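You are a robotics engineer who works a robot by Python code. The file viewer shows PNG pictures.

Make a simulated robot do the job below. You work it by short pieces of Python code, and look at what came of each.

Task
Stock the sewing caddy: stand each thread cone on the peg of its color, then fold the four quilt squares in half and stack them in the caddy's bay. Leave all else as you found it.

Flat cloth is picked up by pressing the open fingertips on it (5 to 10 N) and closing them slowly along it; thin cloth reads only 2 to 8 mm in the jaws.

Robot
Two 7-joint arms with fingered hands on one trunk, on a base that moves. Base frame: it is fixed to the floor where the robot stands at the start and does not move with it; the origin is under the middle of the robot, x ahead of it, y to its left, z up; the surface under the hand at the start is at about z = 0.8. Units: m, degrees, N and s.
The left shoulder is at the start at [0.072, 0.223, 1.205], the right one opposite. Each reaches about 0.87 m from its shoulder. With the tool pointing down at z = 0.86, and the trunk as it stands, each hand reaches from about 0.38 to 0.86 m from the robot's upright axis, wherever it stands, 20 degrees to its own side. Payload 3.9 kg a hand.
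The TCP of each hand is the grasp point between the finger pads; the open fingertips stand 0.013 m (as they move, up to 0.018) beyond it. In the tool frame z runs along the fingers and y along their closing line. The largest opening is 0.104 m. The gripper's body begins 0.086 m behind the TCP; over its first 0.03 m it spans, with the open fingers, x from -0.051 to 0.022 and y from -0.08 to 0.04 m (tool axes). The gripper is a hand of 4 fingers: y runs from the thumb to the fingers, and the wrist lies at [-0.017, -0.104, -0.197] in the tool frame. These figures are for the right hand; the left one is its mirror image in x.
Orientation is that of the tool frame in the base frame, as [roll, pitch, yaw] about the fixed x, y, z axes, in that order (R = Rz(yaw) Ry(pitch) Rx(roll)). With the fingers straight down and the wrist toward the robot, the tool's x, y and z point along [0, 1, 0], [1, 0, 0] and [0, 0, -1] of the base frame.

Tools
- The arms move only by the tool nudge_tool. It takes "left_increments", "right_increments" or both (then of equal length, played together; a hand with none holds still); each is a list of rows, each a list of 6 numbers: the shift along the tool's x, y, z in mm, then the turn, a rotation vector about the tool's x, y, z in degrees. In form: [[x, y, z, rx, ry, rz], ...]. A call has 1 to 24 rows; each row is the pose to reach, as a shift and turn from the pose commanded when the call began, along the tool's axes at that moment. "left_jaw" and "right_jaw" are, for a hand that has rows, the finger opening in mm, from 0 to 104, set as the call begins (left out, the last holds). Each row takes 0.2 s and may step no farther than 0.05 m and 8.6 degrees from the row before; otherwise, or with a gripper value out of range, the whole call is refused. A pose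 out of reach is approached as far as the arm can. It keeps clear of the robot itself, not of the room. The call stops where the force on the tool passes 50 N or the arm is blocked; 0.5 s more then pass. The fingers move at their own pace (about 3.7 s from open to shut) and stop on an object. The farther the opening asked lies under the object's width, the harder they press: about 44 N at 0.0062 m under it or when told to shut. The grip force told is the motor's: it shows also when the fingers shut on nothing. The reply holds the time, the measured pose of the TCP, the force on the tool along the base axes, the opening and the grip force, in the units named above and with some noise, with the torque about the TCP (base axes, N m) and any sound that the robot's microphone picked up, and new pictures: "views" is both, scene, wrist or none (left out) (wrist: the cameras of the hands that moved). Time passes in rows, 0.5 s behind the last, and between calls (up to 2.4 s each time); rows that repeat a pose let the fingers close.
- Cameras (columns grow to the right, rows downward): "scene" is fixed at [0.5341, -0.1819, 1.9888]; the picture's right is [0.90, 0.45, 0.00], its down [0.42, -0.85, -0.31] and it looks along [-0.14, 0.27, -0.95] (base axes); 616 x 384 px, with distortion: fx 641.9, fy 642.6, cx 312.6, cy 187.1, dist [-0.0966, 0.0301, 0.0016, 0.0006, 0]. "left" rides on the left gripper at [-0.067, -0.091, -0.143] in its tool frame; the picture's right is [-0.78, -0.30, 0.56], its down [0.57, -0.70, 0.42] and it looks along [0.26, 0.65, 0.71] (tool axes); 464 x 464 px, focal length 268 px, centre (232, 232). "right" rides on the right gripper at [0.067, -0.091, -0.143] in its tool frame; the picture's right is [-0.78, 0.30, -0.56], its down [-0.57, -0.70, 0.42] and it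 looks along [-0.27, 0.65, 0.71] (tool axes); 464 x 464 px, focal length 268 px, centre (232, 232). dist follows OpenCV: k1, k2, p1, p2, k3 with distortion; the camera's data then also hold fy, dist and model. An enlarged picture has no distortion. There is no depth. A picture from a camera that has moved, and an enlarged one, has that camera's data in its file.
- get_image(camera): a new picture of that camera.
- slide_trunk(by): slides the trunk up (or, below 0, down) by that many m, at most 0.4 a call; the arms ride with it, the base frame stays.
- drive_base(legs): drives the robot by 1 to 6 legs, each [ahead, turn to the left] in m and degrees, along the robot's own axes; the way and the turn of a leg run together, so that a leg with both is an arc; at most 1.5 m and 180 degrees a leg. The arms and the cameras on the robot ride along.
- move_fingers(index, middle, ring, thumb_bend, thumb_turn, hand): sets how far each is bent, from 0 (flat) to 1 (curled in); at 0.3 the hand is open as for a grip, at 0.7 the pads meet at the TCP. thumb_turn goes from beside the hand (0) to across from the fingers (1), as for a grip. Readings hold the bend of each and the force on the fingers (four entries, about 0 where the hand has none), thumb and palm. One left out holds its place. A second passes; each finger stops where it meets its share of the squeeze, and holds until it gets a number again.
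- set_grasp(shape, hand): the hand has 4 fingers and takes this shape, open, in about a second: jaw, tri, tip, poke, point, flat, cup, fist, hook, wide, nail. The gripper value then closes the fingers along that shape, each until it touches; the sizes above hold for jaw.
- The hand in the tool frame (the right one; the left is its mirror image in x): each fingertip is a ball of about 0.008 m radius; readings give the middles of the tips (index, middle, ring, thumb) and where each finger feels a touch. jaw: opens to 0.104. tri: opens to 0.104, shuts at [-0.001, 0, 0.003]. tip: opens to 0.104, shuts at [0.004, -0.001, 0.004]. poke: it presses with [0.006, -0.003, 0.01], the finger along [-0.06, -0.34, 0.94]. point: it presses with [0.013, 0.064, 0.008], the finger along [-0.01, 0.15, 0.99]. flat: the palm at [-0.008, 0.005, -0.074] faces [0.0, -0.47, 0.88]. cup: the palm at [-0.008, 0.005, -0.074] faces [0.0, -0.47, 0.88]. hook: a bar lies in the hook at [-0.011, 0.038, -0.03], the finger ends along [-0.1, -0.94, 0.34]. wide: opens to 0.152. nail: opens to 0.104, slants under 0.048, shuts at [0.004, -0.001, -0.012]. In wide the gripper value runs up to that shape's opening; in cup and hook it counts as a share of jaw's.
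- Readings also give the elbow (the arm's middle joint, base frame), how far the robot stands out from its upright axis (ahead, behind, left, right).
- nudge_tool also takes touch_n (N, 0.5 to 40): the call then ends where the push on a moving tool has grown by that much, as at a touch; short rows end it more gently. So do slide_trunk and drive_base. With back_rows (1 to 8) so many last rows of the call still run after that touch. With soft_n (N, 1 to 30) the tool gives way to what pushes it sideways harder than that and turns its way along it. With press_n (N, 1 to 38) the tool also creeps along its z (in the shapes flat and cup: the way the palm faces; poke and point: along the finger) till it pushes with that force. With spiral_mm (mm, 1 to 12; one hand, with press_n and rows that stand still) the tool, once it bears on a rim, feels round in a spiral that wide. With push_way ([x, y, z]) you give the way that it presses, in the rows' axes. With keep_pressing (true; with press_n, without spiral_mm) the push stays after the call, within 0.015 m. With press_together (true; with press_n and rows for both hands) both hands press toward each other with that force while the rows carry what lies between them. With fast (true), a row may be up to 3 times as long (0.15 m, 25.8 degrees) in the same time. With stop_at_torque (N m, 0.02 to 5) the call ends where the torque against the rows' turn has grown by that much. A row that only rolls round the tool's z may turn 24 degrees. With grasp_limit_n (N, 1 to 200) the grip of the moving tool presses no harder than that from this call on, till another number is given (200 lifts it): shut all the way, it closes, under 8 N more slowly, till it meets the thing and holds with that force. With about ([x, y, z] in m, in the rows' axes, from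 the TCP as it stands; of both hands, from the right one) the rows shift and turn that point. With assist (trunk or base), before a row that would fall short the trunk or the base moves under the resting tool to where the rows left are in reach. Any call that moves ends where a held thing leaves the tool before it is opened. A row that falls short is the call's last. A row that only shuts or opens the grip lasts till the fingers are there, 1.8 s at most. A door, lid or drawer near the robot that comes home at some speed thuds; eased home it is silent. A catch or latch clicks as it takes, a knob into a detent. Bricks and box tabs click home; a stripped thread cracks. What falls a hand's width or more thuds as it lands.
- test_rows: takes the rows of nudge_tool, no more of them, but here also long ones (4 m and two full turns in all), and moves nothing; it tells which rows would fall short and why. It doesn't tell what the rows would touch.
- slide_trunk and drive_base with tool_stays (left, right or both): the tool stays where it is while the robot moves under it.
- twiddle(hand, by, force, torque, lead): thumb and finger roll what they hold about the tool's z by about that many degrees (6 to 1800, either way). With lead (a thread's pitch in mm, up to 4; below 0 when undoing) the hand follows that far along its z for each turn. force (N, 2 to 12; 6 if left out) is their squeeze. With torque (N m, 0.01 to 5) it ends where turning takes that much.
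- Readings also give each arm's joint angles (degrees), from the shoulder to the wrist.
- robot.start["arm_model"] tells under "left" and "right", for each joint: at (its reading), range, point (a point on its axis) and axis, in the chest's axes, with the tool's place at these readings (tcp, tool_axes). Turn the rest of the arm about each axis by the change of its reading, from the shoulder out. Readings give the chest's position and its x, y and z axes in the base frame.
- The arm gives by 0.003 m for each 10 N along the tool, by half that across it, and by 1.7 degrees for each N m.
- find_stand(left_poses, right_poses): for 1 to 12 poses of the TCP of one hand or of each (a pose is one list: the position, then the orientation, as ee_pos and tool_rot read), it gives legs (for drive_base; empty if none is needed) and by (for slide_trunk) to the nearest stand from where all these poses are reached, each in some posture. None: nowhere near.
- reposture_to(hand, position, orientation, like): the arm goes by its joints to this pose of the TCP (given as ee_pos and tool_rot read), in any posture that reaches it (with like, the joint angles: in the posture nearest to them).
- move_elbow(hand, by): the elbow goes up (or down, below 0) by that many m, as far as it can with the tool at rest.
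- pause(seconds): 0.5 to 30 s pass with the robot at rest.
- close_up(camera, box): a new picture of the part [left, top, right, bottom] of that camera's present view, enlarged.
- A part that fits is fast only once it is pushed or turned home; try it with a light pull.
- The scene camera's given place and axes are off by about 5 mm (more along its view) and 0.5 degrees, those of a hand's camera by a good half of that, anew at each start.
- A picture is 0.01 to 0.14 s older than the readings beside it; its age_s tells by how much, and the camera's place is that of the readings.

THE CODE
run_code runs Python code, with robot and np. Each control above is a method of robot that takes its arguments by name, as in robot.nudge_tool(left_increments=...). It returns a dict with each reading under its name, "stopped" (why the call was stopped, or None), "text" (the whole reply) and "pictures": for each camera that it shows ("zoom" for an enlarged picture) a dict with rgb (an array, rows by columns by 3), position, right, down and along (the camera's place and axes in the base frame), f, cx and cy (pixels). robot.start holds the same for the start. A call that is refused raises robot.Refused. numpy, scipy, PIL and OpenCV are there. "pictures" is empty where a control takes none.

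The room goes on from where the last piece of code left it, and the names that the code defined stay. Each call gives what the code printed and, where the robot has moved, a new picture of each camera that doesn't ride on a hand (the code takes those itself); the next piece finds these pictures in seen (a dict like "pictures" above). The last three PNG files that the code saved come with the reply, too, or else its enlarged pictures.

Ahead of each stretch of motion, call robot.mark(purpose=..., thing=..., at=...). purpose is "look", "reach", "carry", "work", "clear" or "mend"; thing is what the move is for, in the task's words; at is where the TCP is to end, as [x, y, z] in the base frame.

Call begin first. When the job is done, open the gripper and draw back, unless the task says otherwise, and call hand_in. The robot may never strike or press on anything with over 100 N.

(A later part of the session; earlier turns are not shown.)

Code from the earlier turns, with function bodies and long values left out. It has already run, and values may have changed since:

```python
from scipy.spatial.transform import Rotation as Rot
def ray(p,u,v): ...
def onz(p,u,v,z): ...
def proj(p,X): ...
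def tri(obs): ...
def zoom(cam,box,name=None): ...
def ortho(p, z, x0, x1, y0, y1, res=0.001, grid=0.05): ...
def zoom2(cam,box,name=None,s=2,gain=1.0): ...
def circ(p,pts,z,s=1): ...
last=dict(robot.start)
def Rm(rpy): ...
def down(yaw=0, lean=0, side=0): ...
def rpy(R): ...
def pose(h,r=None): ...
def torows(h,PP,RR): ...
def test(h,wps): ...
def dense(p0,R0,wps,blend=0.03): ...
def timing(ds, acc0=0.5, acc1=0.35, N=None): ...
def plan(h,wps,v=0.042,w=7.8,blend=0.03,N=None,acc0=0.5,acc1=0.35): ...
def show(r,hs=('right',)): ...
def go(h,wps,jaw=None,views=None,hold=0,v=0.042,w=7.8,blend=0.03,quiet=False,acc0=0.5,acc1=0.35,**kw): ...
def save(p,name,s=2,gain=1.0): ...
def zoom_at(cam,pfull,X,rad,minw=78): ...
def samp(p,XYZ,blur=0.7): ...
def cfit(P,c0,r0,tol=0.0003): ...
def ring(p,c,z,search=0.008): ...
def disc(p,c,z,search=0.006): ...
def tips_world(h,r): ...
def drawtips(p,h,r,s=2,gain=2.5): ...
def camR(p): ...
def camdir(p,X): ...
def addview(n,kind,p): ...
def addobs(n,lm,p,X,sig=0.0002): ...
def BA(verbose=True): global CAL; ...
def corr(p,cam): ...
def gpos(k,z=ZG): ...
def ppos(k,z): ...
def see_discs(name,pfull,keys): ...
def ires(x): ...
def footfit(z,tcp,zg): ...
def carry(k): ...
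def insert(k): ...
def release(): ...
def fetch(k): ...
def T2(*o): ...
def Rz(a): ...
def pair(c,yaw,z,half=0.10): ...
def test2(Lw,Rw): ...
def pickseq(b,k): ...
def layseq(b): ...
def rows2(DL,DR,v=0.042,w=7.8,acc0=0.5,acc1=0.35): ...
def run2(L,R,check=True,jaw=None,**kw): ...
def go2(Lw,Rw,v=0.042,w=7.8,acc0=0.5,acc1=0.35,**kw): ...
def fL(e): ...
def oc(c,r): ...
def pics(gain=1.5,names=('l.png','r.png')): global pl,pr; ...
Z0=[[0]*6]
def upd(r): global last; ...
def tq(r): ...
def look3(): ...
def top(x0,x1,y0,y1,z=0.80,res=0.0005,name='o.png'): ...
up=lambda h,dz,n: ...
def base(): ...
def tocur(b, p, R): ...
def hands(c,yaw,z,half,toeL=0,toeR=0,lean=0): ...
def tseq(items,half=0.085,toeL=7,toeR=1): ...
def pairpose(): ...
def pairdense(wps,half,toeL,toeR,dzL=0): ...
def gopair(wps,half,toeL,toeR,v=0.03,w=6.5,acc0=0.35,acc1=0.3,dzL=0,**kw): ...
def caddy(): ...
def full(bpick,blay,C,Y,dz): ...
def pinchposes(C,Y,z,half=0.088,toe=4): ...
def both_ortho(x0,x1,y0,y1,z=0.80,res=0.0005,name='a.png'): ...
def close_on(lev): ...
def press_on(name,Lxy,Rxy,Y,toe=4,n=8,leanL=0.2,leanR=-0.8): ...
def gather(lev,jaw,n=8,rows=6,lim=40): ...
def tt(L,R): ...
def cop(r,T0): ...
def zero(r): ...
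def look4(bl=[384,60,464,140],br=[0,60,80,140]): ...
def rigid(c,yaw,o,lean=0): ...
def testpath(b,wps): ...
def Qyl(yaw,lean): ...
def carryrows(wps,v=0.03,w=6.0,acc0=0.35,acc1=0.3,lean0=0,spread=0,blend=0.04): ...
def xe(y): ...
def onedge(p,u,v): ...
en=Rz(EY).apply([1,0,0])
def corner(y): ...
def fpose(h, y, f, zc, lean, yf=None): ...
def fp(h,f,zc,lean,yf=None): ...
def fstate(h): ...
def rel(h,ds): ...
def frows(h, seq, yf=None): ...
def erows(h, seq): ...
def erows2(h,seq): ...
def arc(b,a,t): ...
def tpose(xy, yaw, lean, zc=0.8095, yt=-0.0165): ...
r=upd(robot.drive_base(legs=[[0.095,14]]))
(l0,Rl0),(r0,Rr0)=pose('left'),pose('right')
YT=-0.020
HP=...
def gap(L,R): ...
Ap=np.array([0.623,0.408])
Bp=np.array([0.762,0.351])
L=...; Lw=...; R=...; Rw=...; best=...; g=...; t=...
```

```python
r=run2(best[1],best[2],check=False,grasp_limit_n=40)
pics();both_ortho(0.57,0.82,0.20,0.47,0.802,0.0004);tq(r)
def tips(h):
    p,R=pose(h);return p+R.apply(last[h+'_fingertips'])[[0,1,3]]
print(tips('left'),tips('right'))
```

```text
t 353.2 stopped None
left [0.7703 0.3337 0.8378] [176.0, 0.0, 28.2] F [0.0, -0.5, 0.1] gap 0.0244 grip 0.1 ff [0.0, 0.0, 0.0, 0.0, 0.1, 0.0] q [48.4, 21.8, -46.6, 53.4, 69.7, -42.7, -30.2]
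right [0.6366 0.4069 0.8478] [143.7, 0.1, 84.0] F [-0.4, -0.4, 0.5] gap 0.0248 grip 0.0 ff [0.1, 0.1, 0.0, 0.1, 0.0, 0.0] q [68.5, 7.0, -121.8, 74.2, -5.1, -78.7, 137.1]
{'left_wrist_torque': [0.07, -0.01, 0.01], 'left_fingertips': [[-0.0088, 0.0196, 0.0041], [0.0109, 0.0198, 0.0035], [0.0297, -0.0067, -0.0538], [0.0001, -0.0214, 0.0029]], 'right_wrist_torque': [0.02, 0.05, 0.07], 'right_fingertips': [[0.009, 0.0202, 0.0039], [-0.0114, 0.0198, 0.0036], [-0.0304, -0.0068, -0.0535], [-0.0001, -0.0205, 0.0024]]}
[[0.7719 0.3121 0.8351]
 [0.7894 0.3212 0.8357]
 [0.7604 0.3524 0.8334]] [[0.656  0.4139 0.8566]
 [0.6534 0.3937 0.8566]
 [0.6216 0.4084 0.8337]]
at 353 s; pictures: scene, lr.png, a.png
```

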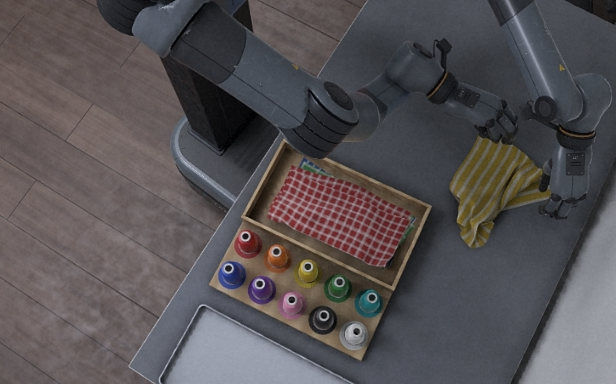

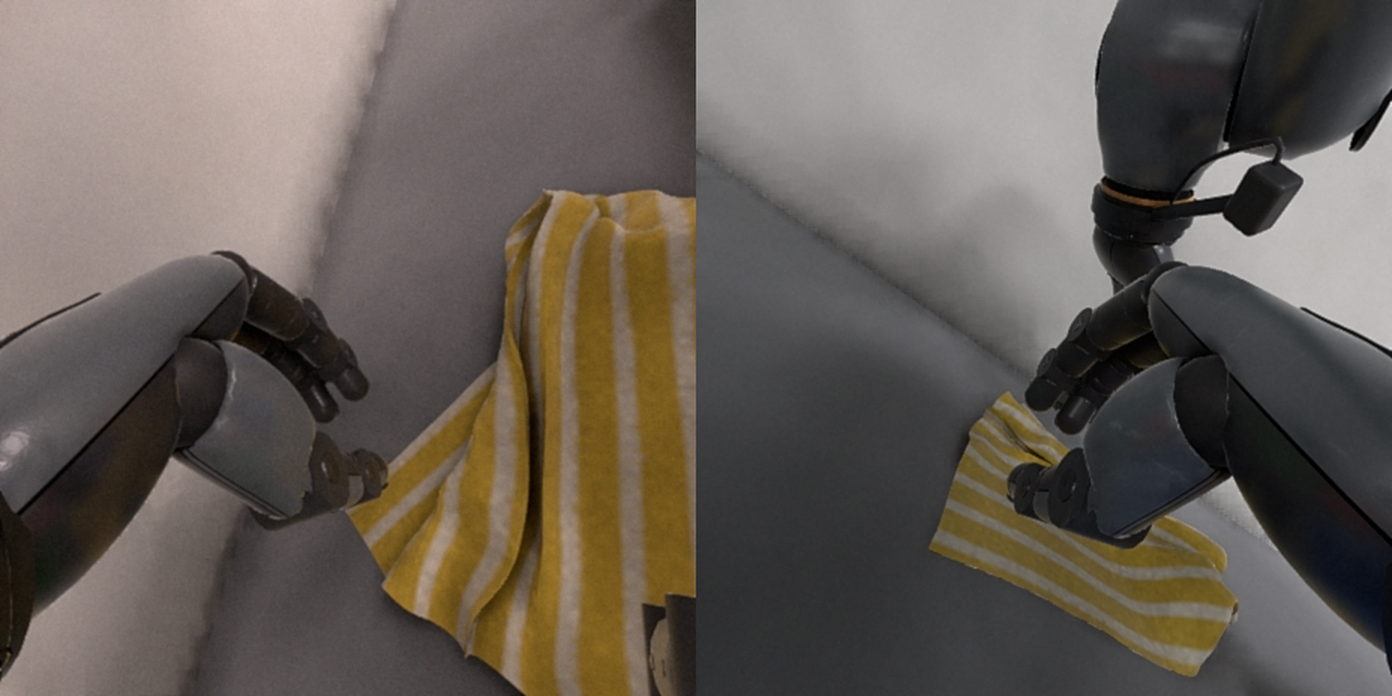

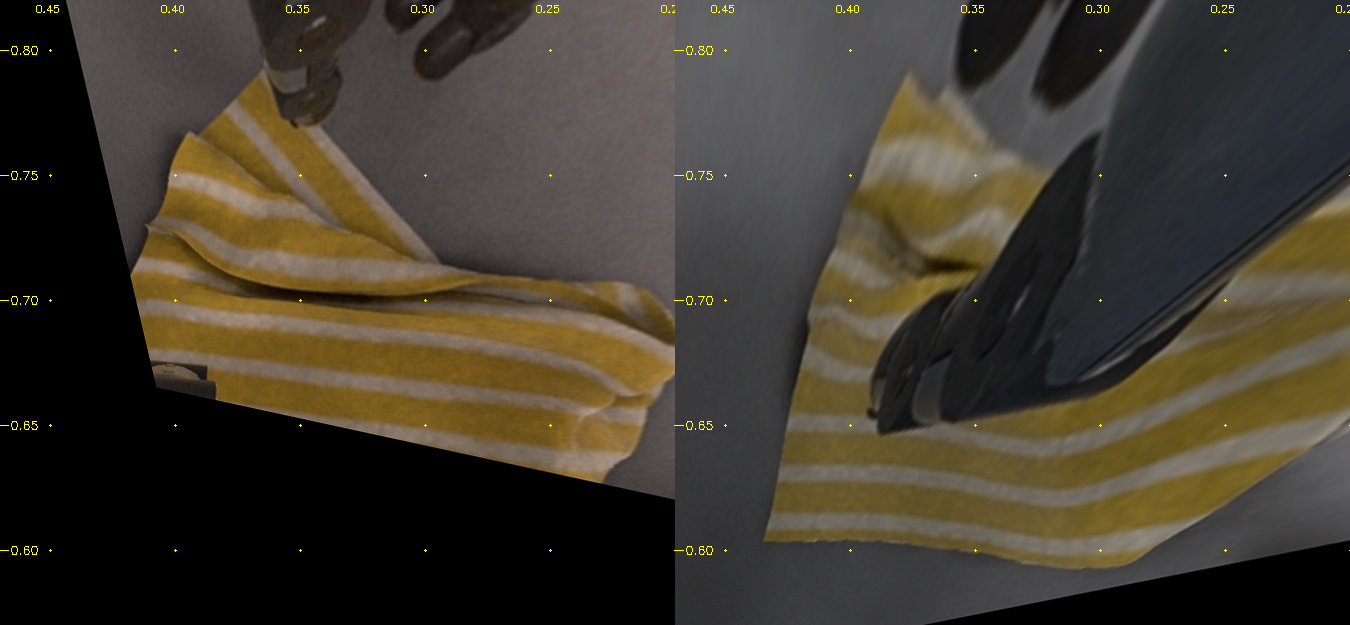

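```python
YT=-0.021
robot.mark(purpose='mend',thing='yellow quilt square',at=[0.57,0.46,0.815])
r=go2([tpose([0.764,0.362],-62,4,0.8105,YT)],[tpose([0.622,0.414],-6,36,0.8105,YT)],v=0.012,acc0=0.6,acc1=0.3)
r=run2(Z0*3,Z0*3,check=False,press_n=4.5);print(tips('left'),tips('right'));tq(r)
from scipy.interpolate import PchipInterpolator as PC
def yawlean(h):
    R=pose(h)[1];y=R.apply([0,1,0]);yaw=np.degrees(np.arctan2(y[1],y[0]));return yaw,np.degrees(np.arcsin(y[2]))
def thumbrows(keys,n):
    # keys: centre x,y, pair yaw, half, left yaw, lean, right yaw, lean ; thumbs keep their present height
    T={h:pose(h)[0]+pose(h)[1].apply([0,YT,0.003]) for h in ('left','right')};d=T['left']-T['right'];c=(T['left']+T['right'])/2
    k0=[c[0],c[1],np.degrees(np.arctan2(-d[0],d[1])),np.linalg.norm(d[:2])/2,*yawlean('left'),*yawlean('right')];print(np.round(k0,3))
    K=PC(np.arange(len(keys)+1),np.array([k0]+keys));u=np.linspace(0,1,n+1)[1:];u=0.55*u+0.45*(0.5-0.5*np.cos(np.pi*u));out={'left':[],'right':[]}
    for k in K(u*len(keys)):
        l,r_=pair(k[:2],k[2],0,k[3])
        out['left'].append(tpose(l[:2],k[4],k[5],T['left'][2],YT));out['right'].append(tpose(r_[:2],k[6],k[7],T['right'][2],YT))
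    return [torows(h,[w[0] for w in out[h]],[w[1] for w in out[h]]) for h in ('left','right')]
L,R=thumbrows([[0.69,0.44,-92,0.099,-55,9,-6,26],[0.655,0.505,-62,0.103,-40,12,-8,16]],12);print(gap(L,R),tt(L,R))
```

```text
t 354.5 stopped None
left [0.7736 0.3437 0.8145] [176.0, -0.1, 27.8] F [-0.1, -0.3, 0.2] gap 0.0244 grip 0.1 ff [0.0, 0.0, 0.0, 0.0, 0.1, 0.1] q [49.3, 19.1, -45.7, 45.5, 74.1, -41.1, -38.4]
right [0.637  0.412  0.8245] [144.1, -0.3, 83.9] F [-0.3, -0.4, 0.7] gap 0.0248 grip 0.1 ff [0.1, 0.0, 0.0, 0.0, 0.0, 0.0] q [60.5, 5.5, -117.1, 66.5, -12.0, -75.2, 134.0]
t 355.5 stopped None
left [0.7736 0.3442 0.8143] [176.1, -0.1, 27.9] F [-1.5, 0.3, 5.9] gap 0.0255 grip 0.0 ff [0.0, 0.1, 0.0, 0.1, 0.6, 0.0] q [49.8, 18.6, -45.7, 44.3, 74.5, -41.0, -39.0]
right [0.6382 0.4117 0.8228] [144.0, -0.3, 84.0] F [-0.8, -0.5, 2.1] gap 0.0248 grip 0.1 ff [0.0, 0.0, 0.1, 0.1, 0.9, 0.0] q [60.3, 5.1, -117.2, 65.4, -12.1, -74.6, 134.2]
[[0.7751 0.3226 0.8115]
 [0.7926 0.3316 0.8122]
 [0.7638 0.3629 0.81  ]] [[0.6577 0.4187 0.8316]
 [0.655  0.3984 0.8315]
 [0.6243 0.4137 0.8093]]
{'left_wrist_torque': [0.19, 0.1, 0.03], 'left_fingertips': [[-0.0088, 0.0196, 0.0041], [0.0109, 0.0198, 0.0035], [0.0297, -0.0067, -0.0538], [0.0001, -0.0214, 0.0029]], 'left_touch': [None, None, None, [-0.0044, -0.0252, 0.0131]], 'right_wrist_torque': [0.03, 0.08, 0.08], 'right_fingertips': [[0.009, 0.0202, 0.0039], [-0.0114, 0.0198, 0.0036], [-0.0304, -0.0068, -0.0535], [0.0005, -0.0193, 0.0027]], 'right_touch': [None, None, None, [0.0041, -0.0239, 0.0128]]}
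[   0.693    0.388 -109.845    0.075  -62.107    3.9     -6.218   35.999]
[0.06  0.062 0.065 0.068 0.072 0.075 0.079 0.086 0.094 0.101 0.106 0.11 ] every row is in reach
at 356 s; pictures: scene
```

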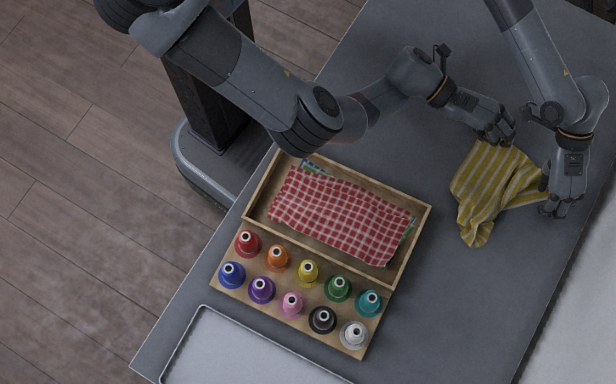

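```python
r=run2(L,R,check=False,press_n=4.5);print(tips('left'),tips('right'))
pics();zy=top(0.45,0.86,0.17,0.70,0.803,0.0005)
```

```text
t 358.5 stopped None
left [0.7654 0.5342 0.816 ] [167.1, -0.1, 49.9] F [3.7, -4.8, 14.7] gap 0.0237 grip 0.1 ff [0.0, 0.0, 0.0, 0.1, 14.3, 0.0] q [22.9, 40.4, -32.5, 74.5, 63.1, -29.8, -20.2]
right [0.5888 0.4536 0.8191] [164.1, -0.3, 82.1] F [4.5, -0.9, 13.1] gap 0.0255 grip 0.0 ff [0.0, 0.0, 0.0, 0.0, 6.8, 0.0] q [59.8, 4.9, -106.6, 75.2, 5.1, -73.6, 118.8]
[[0.775  0.5146 0.8164]
 [0.7878 0.5296 0.817 ]
 [0.7523 0.5454 0.8089]] [[0.6103 0.4597 0.8209]
 [0.6071 0.4395 0.821 ]
 [0.5679 0.456  0.8085]]
at 359 s; pictures: scene, lr.png, o.png
```

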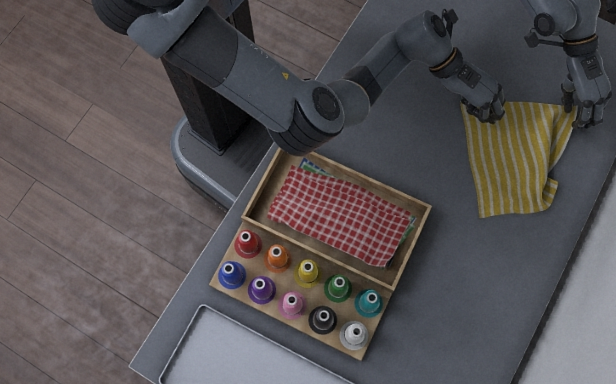

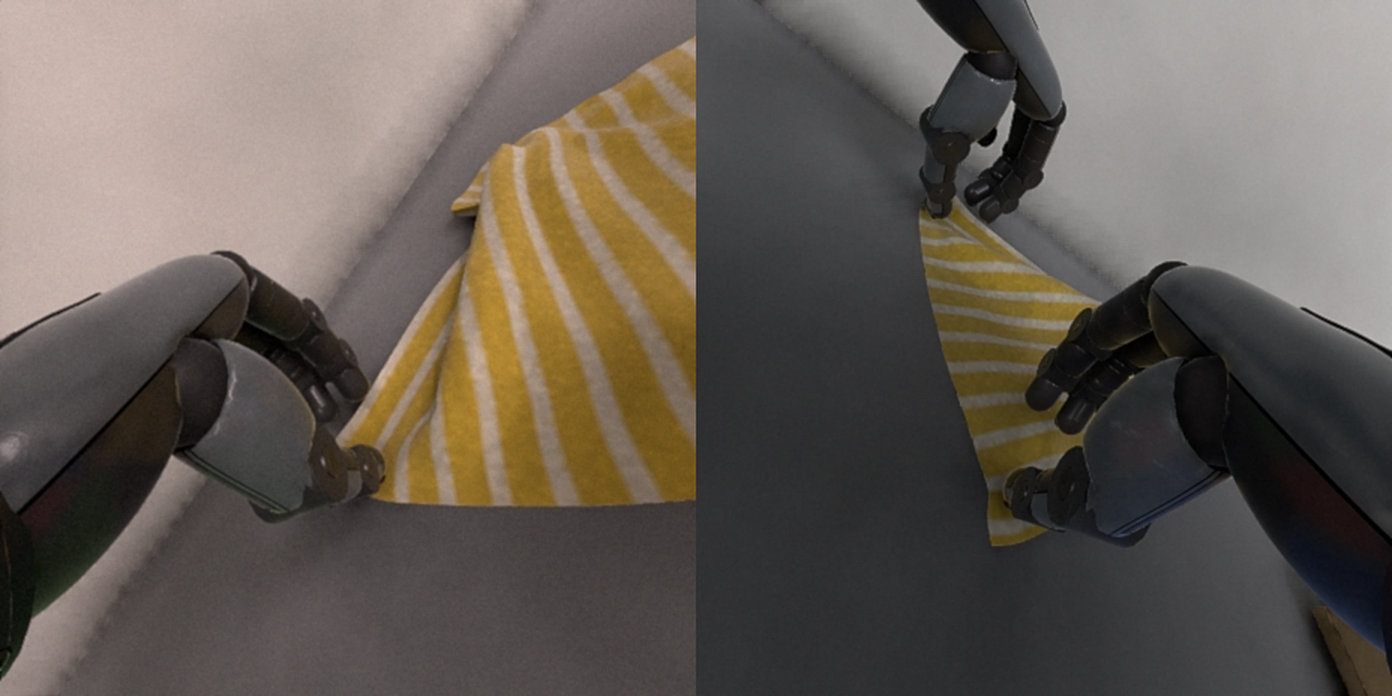

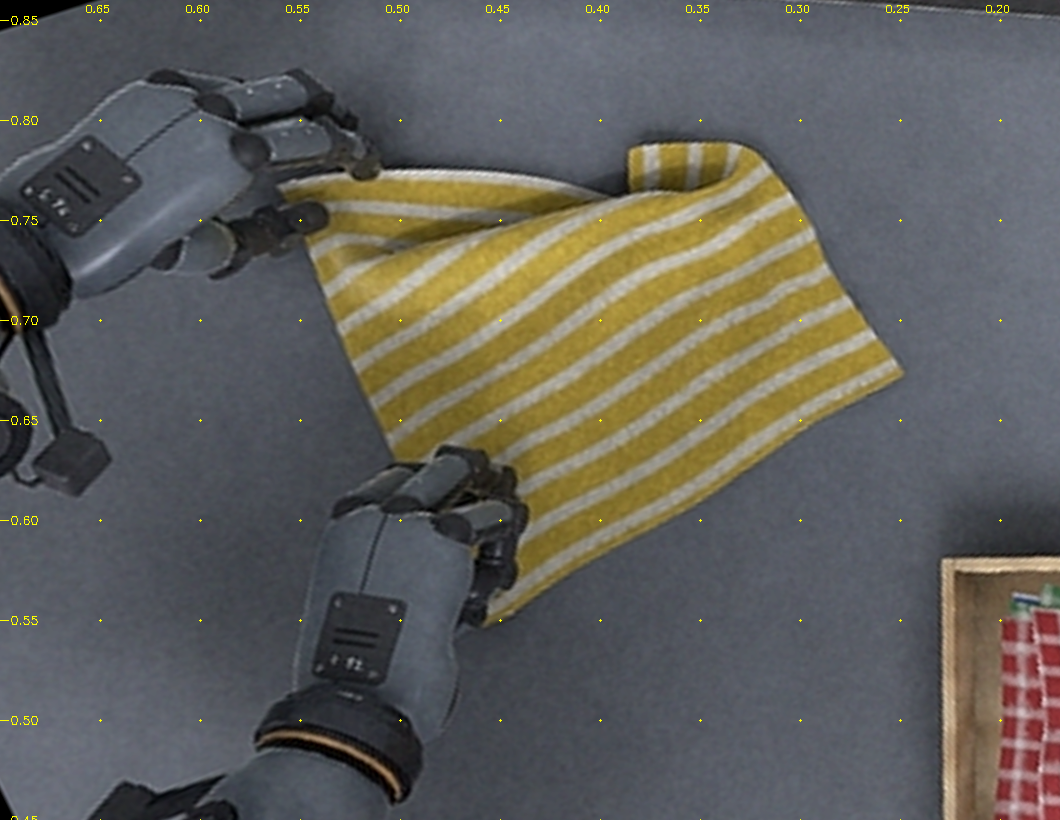

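```python
(l0,Rl0),(r0,Rr0)=pose('left'),pose('right')
A2,C2=np.array([0.577,0.458]),np.array([0.680,0.286])
Lw=[(l0+[0,0,0.022],Rl0),tpose([0.66,0.535],-18,10,0.86,YT),tpose(A2,4,9,0.832,YT)]
Rw=[(r0+[0,0,0.022],Rr0),tpose([0.615,0.33],2,12,0.855,YT),tpose(C2,14,9,0.832,YT)]
L,R=rows2(dense(l0,Rl0,Lw,0.03),dense(r0,Rr0,Rw,0.03),0.036,7.5,0.3,0.3);t=tt(L,R);g=gap(L,R);print(len(L),t,g)
assert 'every row' in t and g.min()>0.05
robot.mark(purpose='mend',thing='yellow quilt square',at=Rw[-1][0].tolist())
r=run2(L,R,check=False);print(tips('left'),tips('right'))
pics();both_ortho(0.52,0.82,0.22,0.60,0.802,0.00055)
```

```text
10 every row is in reach [0.104 0.107 0.118 0.111 0.107 0.099 0.085 0.087 0.096 0.101]
t 361.0 stopped None
left [0.595  0.4637 0.8296] [171.7, -0.3, 94.3] F [0.0, -0.7, 0.2] gap 0.0255 grip 0.0 ff [0.1, 0.1, 0.0, 0.0, 0.0, 0.0] q [-8.7, 12.0, -30.1, 103.7, -28.8, -59.8, 53.6]
right [0.698  0.2911 0.8324] [171.0, 0.6, 104.1] F [-0.4, -0.4, -0.2] gap 0.0244 grip 0.1 ff [0.0, 0.1, 0.0, 0.1, 0.0, 0.0] q [68.4, 30.4, -108.3, 74.7, 8.6, -28.7, 100.8]
[[0.6156 0.4564 0.8283]
 [0.6142 0.4761 0.8291]
 [0.5751 0.4624 0.8235]] [[0.7158 0.3048 0.8316]
 [0.7203 0.2849 0.8321]
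 [0.6777 0.2857 0.8265]]
at 361 s; pictures: scene, lr.png, a.png
```

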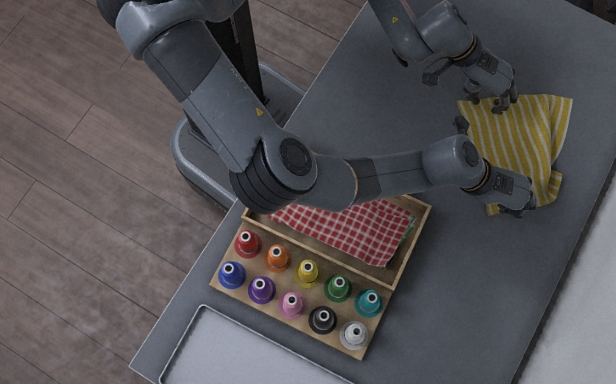

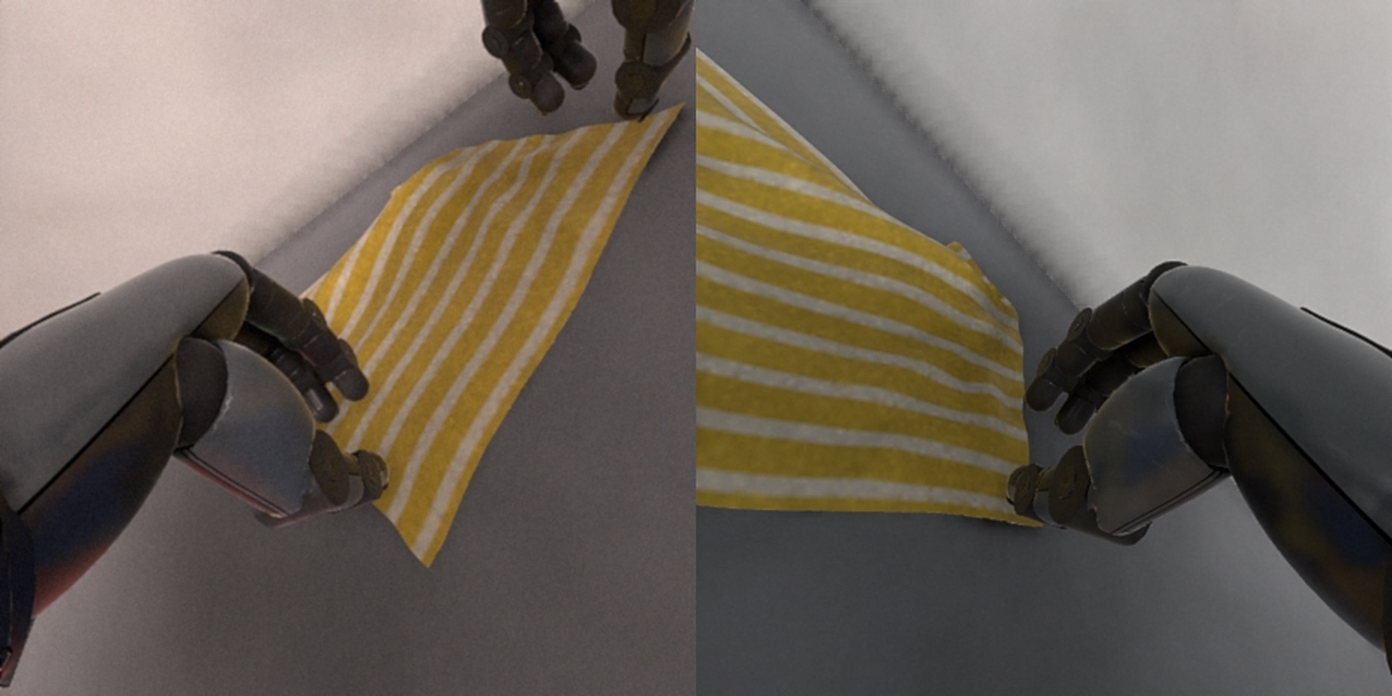

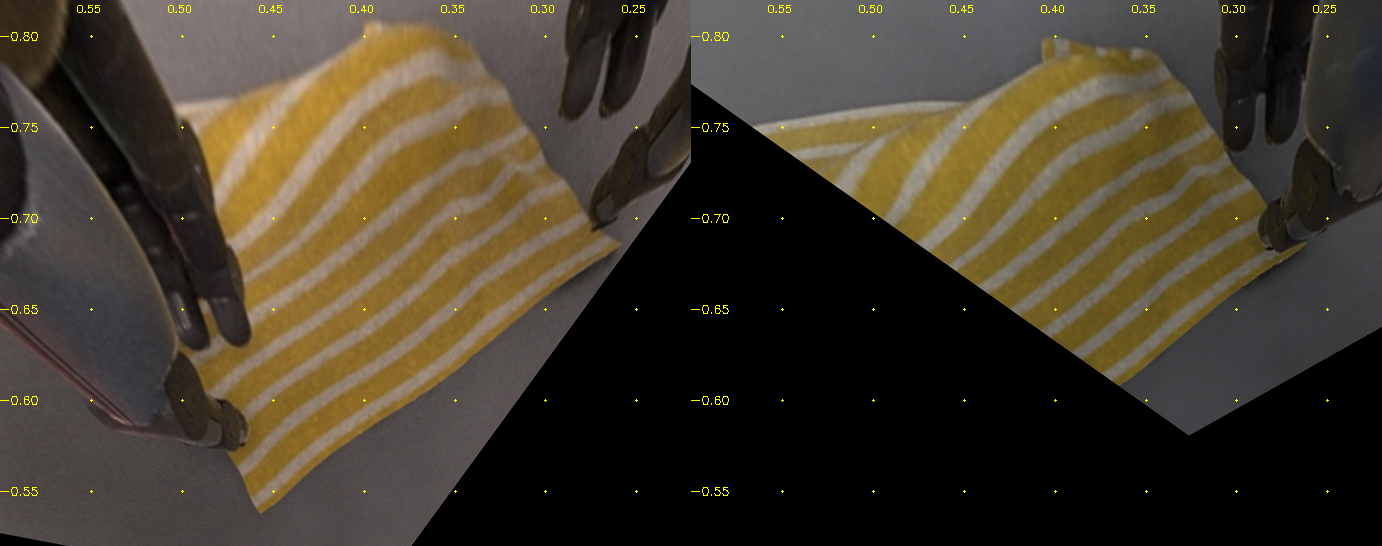

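```python
r=go2([tpose([0.577,0.443],6,9,0.8105,YT)],[tpose([0.684,0.302],16,9,0.8105,YT)],v=0.01,acc0=0.6,acc1=0.3)
r=run2(Z0*3,Z0*3,check=False,press_n=4.5);print(tips('left'),tips('right'))
L,R=thumbrows([[0.592,0.392,16,0.0885,0,9,10,9],[0.545,0.42,-4,0.0885,-7,9,-1,9]],9);t=tt(L,R);g=gap(L,R);print(t,g)
assert 'every row' in t and g.min()>0.045
robot.mark(purpose='mend',thing='yellow quilt square',at=[0.56,0.33,0.815])
r=run2(L,R,check=False);print(tips('left'),tips('right'))
pics();zy=top(0.45,0.86,0.17,0.70,0.803,0.0005)
```

```text
t 362.3 stopped None
left [0.5963 0.4448 0.8153] [171.3, -0.2, 95.7] F [0.0, -0.2, 0.2] gap 0.0255 grip 0.0 ff [0.0, 0.0, 0.0, 0.0, 0.0, 0.0] q [-6.0, 12.7, -33.7, 99.2, -31.6, -60.2, 60.9]
right [0.7033 0.307  0.8162] [171.2, 0.0, 105.6] F [-0.2, -0.4, 0.1] gap 0.0244 grip 0.0 ff [0.0, 0.1, 0.0, 0.1, 0.0, 0.0] q [66.8, 26.0, -108.2, 68.3, 8.4, -25.5, 100.3]
t 363.6 stopped None
left [0.597  0.4445 0.8148] [171.0, -0.1, 95.7] F [-1.0, -0.3, 4.0] gap 0.0255 grip 0.0 ff [0.1, 0.0, 0.1, 0.0, 3.8, 0.1] q [-5.8, 12.6, -33.7, 98.8, -31.7, -59.8, 61.1]
right [0.703  0.3073 0.8142] [171.2, 0.0, 105.6] F [-0.8, -1.1, 2.8] gap 0.0252 grip 0.1 ff [0.1, 0.1, 0.0, 0.0, 0.8, 0.0] q [66.5, 25.5, -108.1, 67.5, 8.5, -25.3, 100.1]
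[[0.6178 0.4377 0.8138]
 [0.6159 0.4573 0.8145]
 [0.5772 0.4427 0.8084]] [[0.7204 0.3215 0.8134]
 [0.7254 0.3017 0.8137]
 [0.6836 0.3014 0.8076]]
[ 0.63   0.372 37.165  0.088  5.684  9.    15.6    8.8  ]
every row is in reach [0.084 0.079 0.073 0.068 0.063 0.06  0.057 0.054 0.053]
t 365.9 stopped None
left [0.5719 0.5055 0.8139] [170.8, 0.1, 83.2] F [0.7, -0.9, 4.5] gap 0.0263 grip 0.1 ff [0.0, 0.0, 0.1, 0.0, 4.0, 0.0] q [-14.3, 27.1, -30.7, 109.5, -18.3, -48.0, 50.4]
right [0.561  0.3306 0.8155] [171.0, -0.1, 89.2] F [1.7, -1.6, 6.3] gap 0.0241 grip 0.1 ff [0.1, 0.1, 0.0, 0.0, 3.0, 0.0] q [57.9, 31.9, -106.1, 97.9, -0.3, -63.1, 112.6]
[[0.5907 0.4944 0.813 ]
 [0.5932 0.5139 0.8136]
 [0.5526 0.5088 0.8086]] [[0.5817 0.3393 0.8148]
 [0.581  0.3189 0.815 ]
 [0.5413 0.331  0.8101]]
at 366 s; pictures: scene, lr.png, o.png
```

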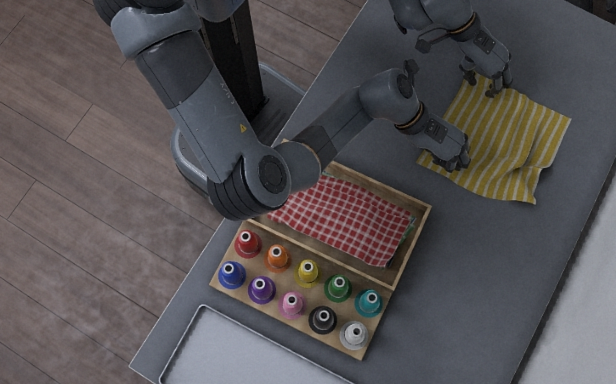

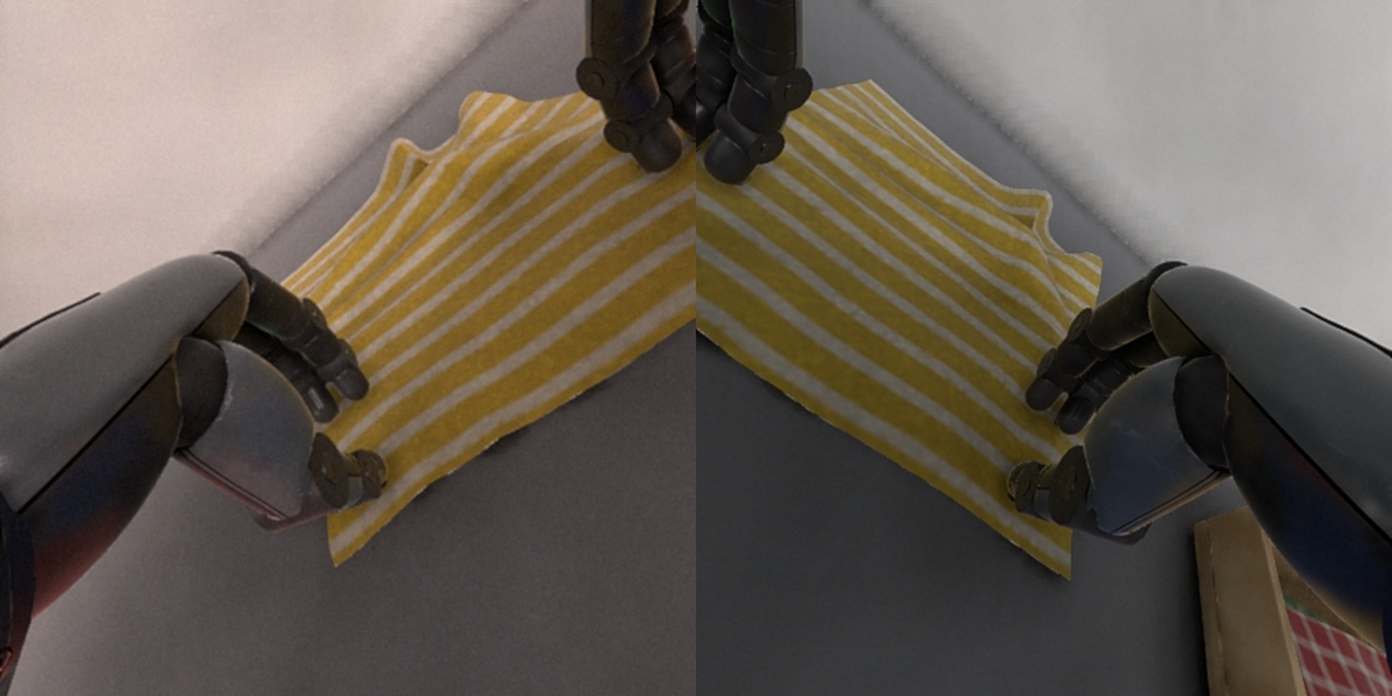

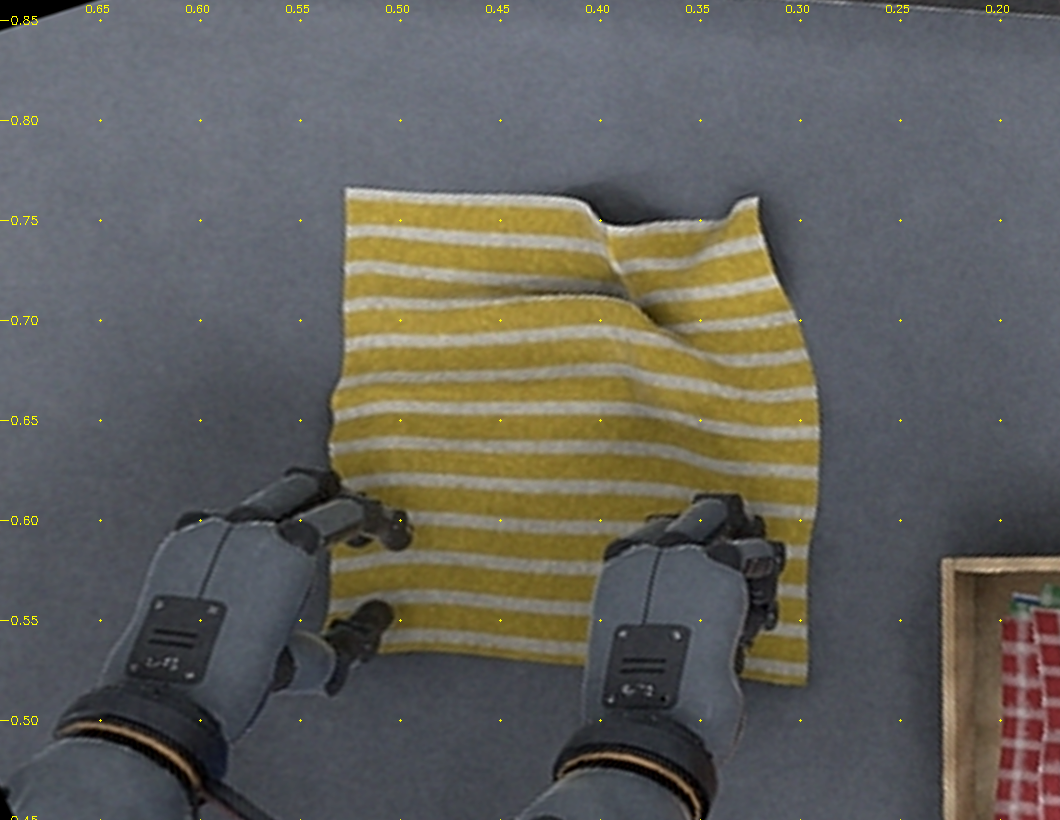

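```python
robot.mark(purpose='work',thing='yellow quilt square',at=[0.31,0.378,0.815])
r=upd(robot.drive_base(legs=[[-0.255,0]]));show(r,('left','right'));print(base());print(tips('left'),tips('right'))
pics();both_ortho(0.22,0.56,0.30,0.64,0.801,0.0005);zy=top(0.22,0.60,0.20,0.66,0.802,0.0005)
```

```text
t 368.4 stopped None
left [0.3159 0.556  0.8144] [171.1, -0.1, 83.0] F [-1.5, 0.4, 4.4] gap 0.0263 grip 0.1 ff [0.1, 0.0, 0.0, 0.0, 4.1, 0.0] q [-14.3, 27.4, -30.7, 109.8, -17.9, -48.4, 50.2]
right [0.3035 0.3822 0.8165] [171.4, -0.3, 89.2] F [-2.8, 1.3, 7.4] gap 0.0241 grip 0.0 ff [0.1, 0.1, 0.0, 0.0, 2.9, 0.0] q [57.9, 31.9, -106.1, 98.3, 0.1, -63.1, 112.5]
[-0.1854, 0.4356, -10.7]
[[0.3347 0.5448 0.8134]
 [0.3372 0.5644 0.814 ]
 [0.2946 0.5585 0.808 ]] [[0.3242 0.3909 0.8157]
 [0.3235 0.3705 0.8158]
 [0.2812 0.383  0.809 ]]
at 368 s; pictures: scene, lr.png, a.png, o.png
```

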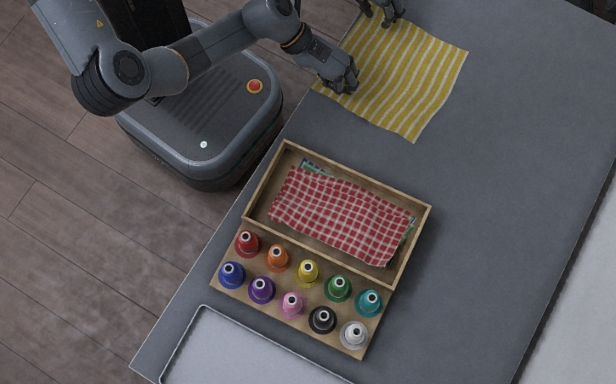

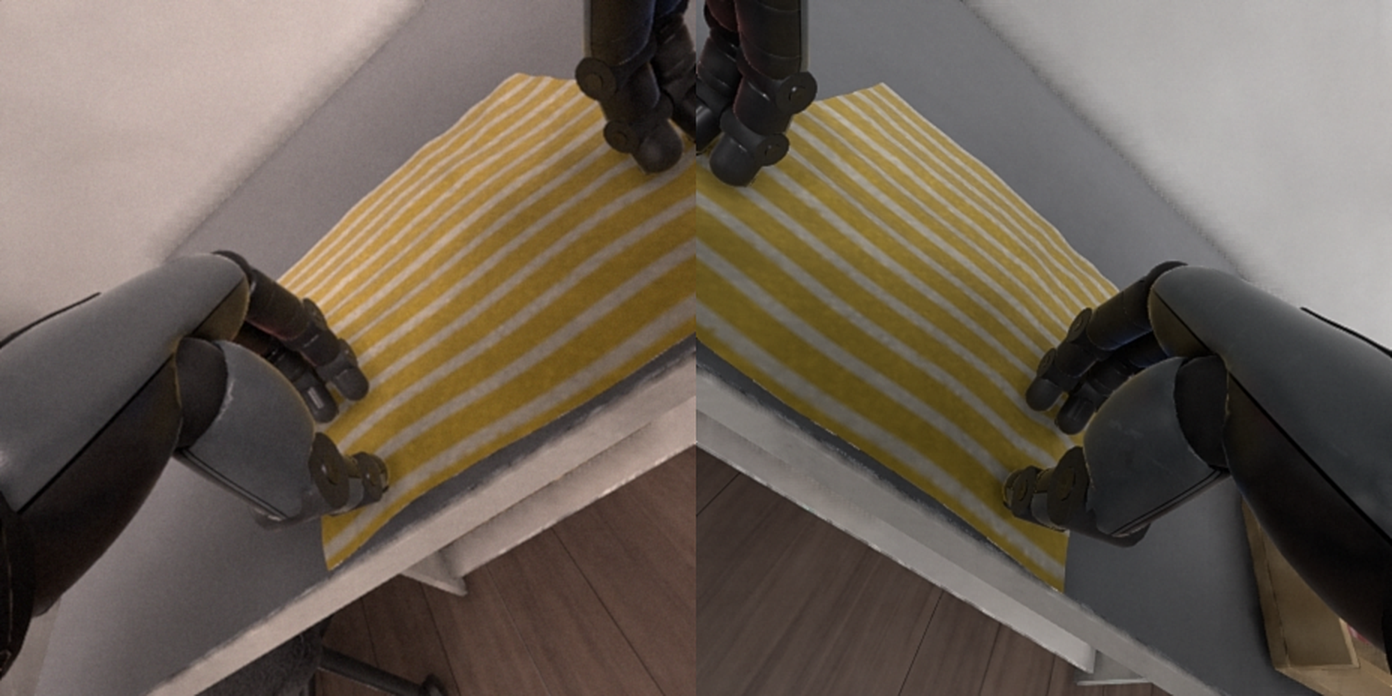

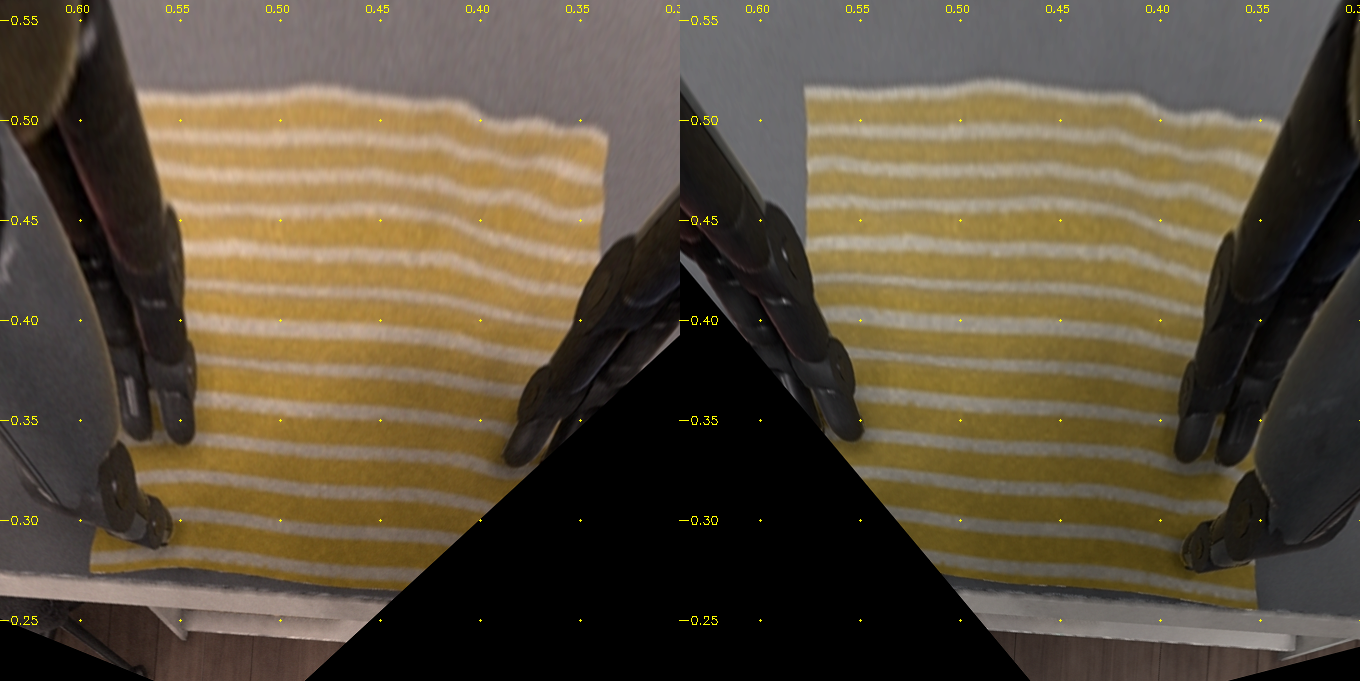

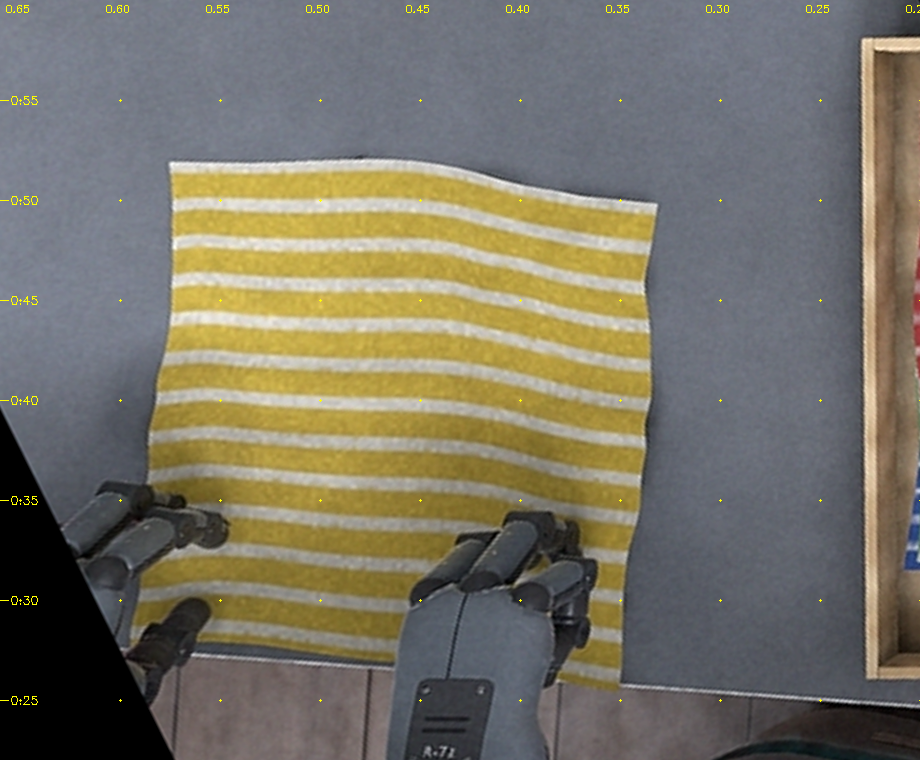

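```python
YY={'left':0.559,'right':0.385};EO={'left':-0.003,'right':-0.002}
def strokeA(h):
    p0,R0=pose(h);yaw,l0_=yawlean(h);tl=np.array([0,-0.021,0.003]);fl=np.array([0,0.020,0.004]);T0_=p0+R0.apply(tl);zt=T0_[2];zf=zt-0.0012;PP=[];RR=[]
    for d,l,dz in [(0.003,8,0),(0.009,5.5,0),(0.017,2,0),(0.026,-1,0),(0.036,-3.5,0),(0.046,-5,0),(0.053,-6,0),(0.056,-6,0.002),(0.052,-6,0.013),(0.036,-6,0.023),(0.016,-6,0.026)]:
        Q=down(yaw,l);p=T0_-en*d-Q.apply(tl);p[2]=max(zt-Q.apply(tl)[2],zf-Q.apply(fl)[2])+dz;PP.append(p);RR.append(Q)
    return torows(h,PP,RR)
L,R=strokeA('left'),strokeA('right');print(tt(L,R),gap(L,R))
print(test2([fp('left',0.10,0.808,-6),fp('left',0.028,0.808,-4),fp('left',0.028,0.808,30),fp('left',0.0,0.815,42),fp('left',0.05,0.955,6)],[fp('right',0.10,0.808,-6),fp('right',0.028,0.808,-4),fp('right',0.028,0.808,30),fp('right',0.0,0.815,42),fp('right',0.05,0.955,6)]))
```

```text
every row is in reach [0.052 0.052 0.051 0.05  0.049 0.049 0.049 0.049 0.049 0.049 0.049]
every row is in reach
at 368 s; pictures: scene
```

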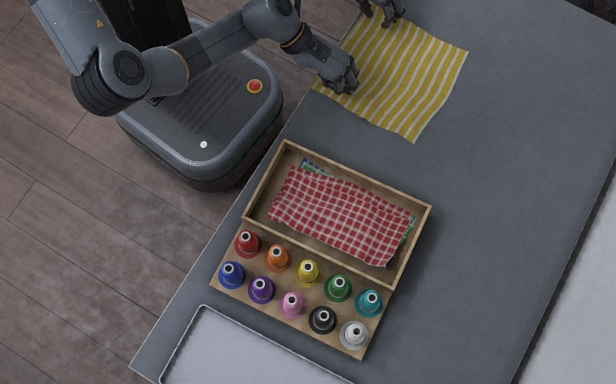

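```python
robot.mark(purpose='work',thing='yellow quilt square',at=fp('right',0.008,0.808,-6)[0].tolist())
r=run2(L,R,check=False);print(fstate('left'),fstate('right'))
pics();both_ortho(0.22,0.52,0.30,0.64,0.801,0.0005)
```

```text
t 371.2 stopped None
left [0.3014 0.5571 0.8388] [-174.0, -0.2, 83.0] F [-0.2, -0.1, -0.4] gap 0.0255 grip 0.0 ff [0.0, 0.0, 0.0, 0.1, 0.0, 0.0] q [-7.6, 30.0, -29.5, 116.5, 1.7, -70.0, 41.6]
right [0.2889 0.3828 0.8406] [-174.0, 0.1, 89.1] F [-0.5, -0.5, -0.4] gap 0.0252 grip 0.1 ff [0.0, 0.0, 0.1, 0.0, 0.0, 0.0] q [63.9, 34.2, -101.8, 104.6, 24.2, -62.9, 100.5]
{'i': (50.9, 32.6), 'm': (52.2, 33.3), 't': (10.8, 38.8)} {'i': (50.2, 34.6), 'm': (50.9, 35.0), 't': (10.5, 39.9)}
at 371 s; pictures: scene, lr.png, a.png
```

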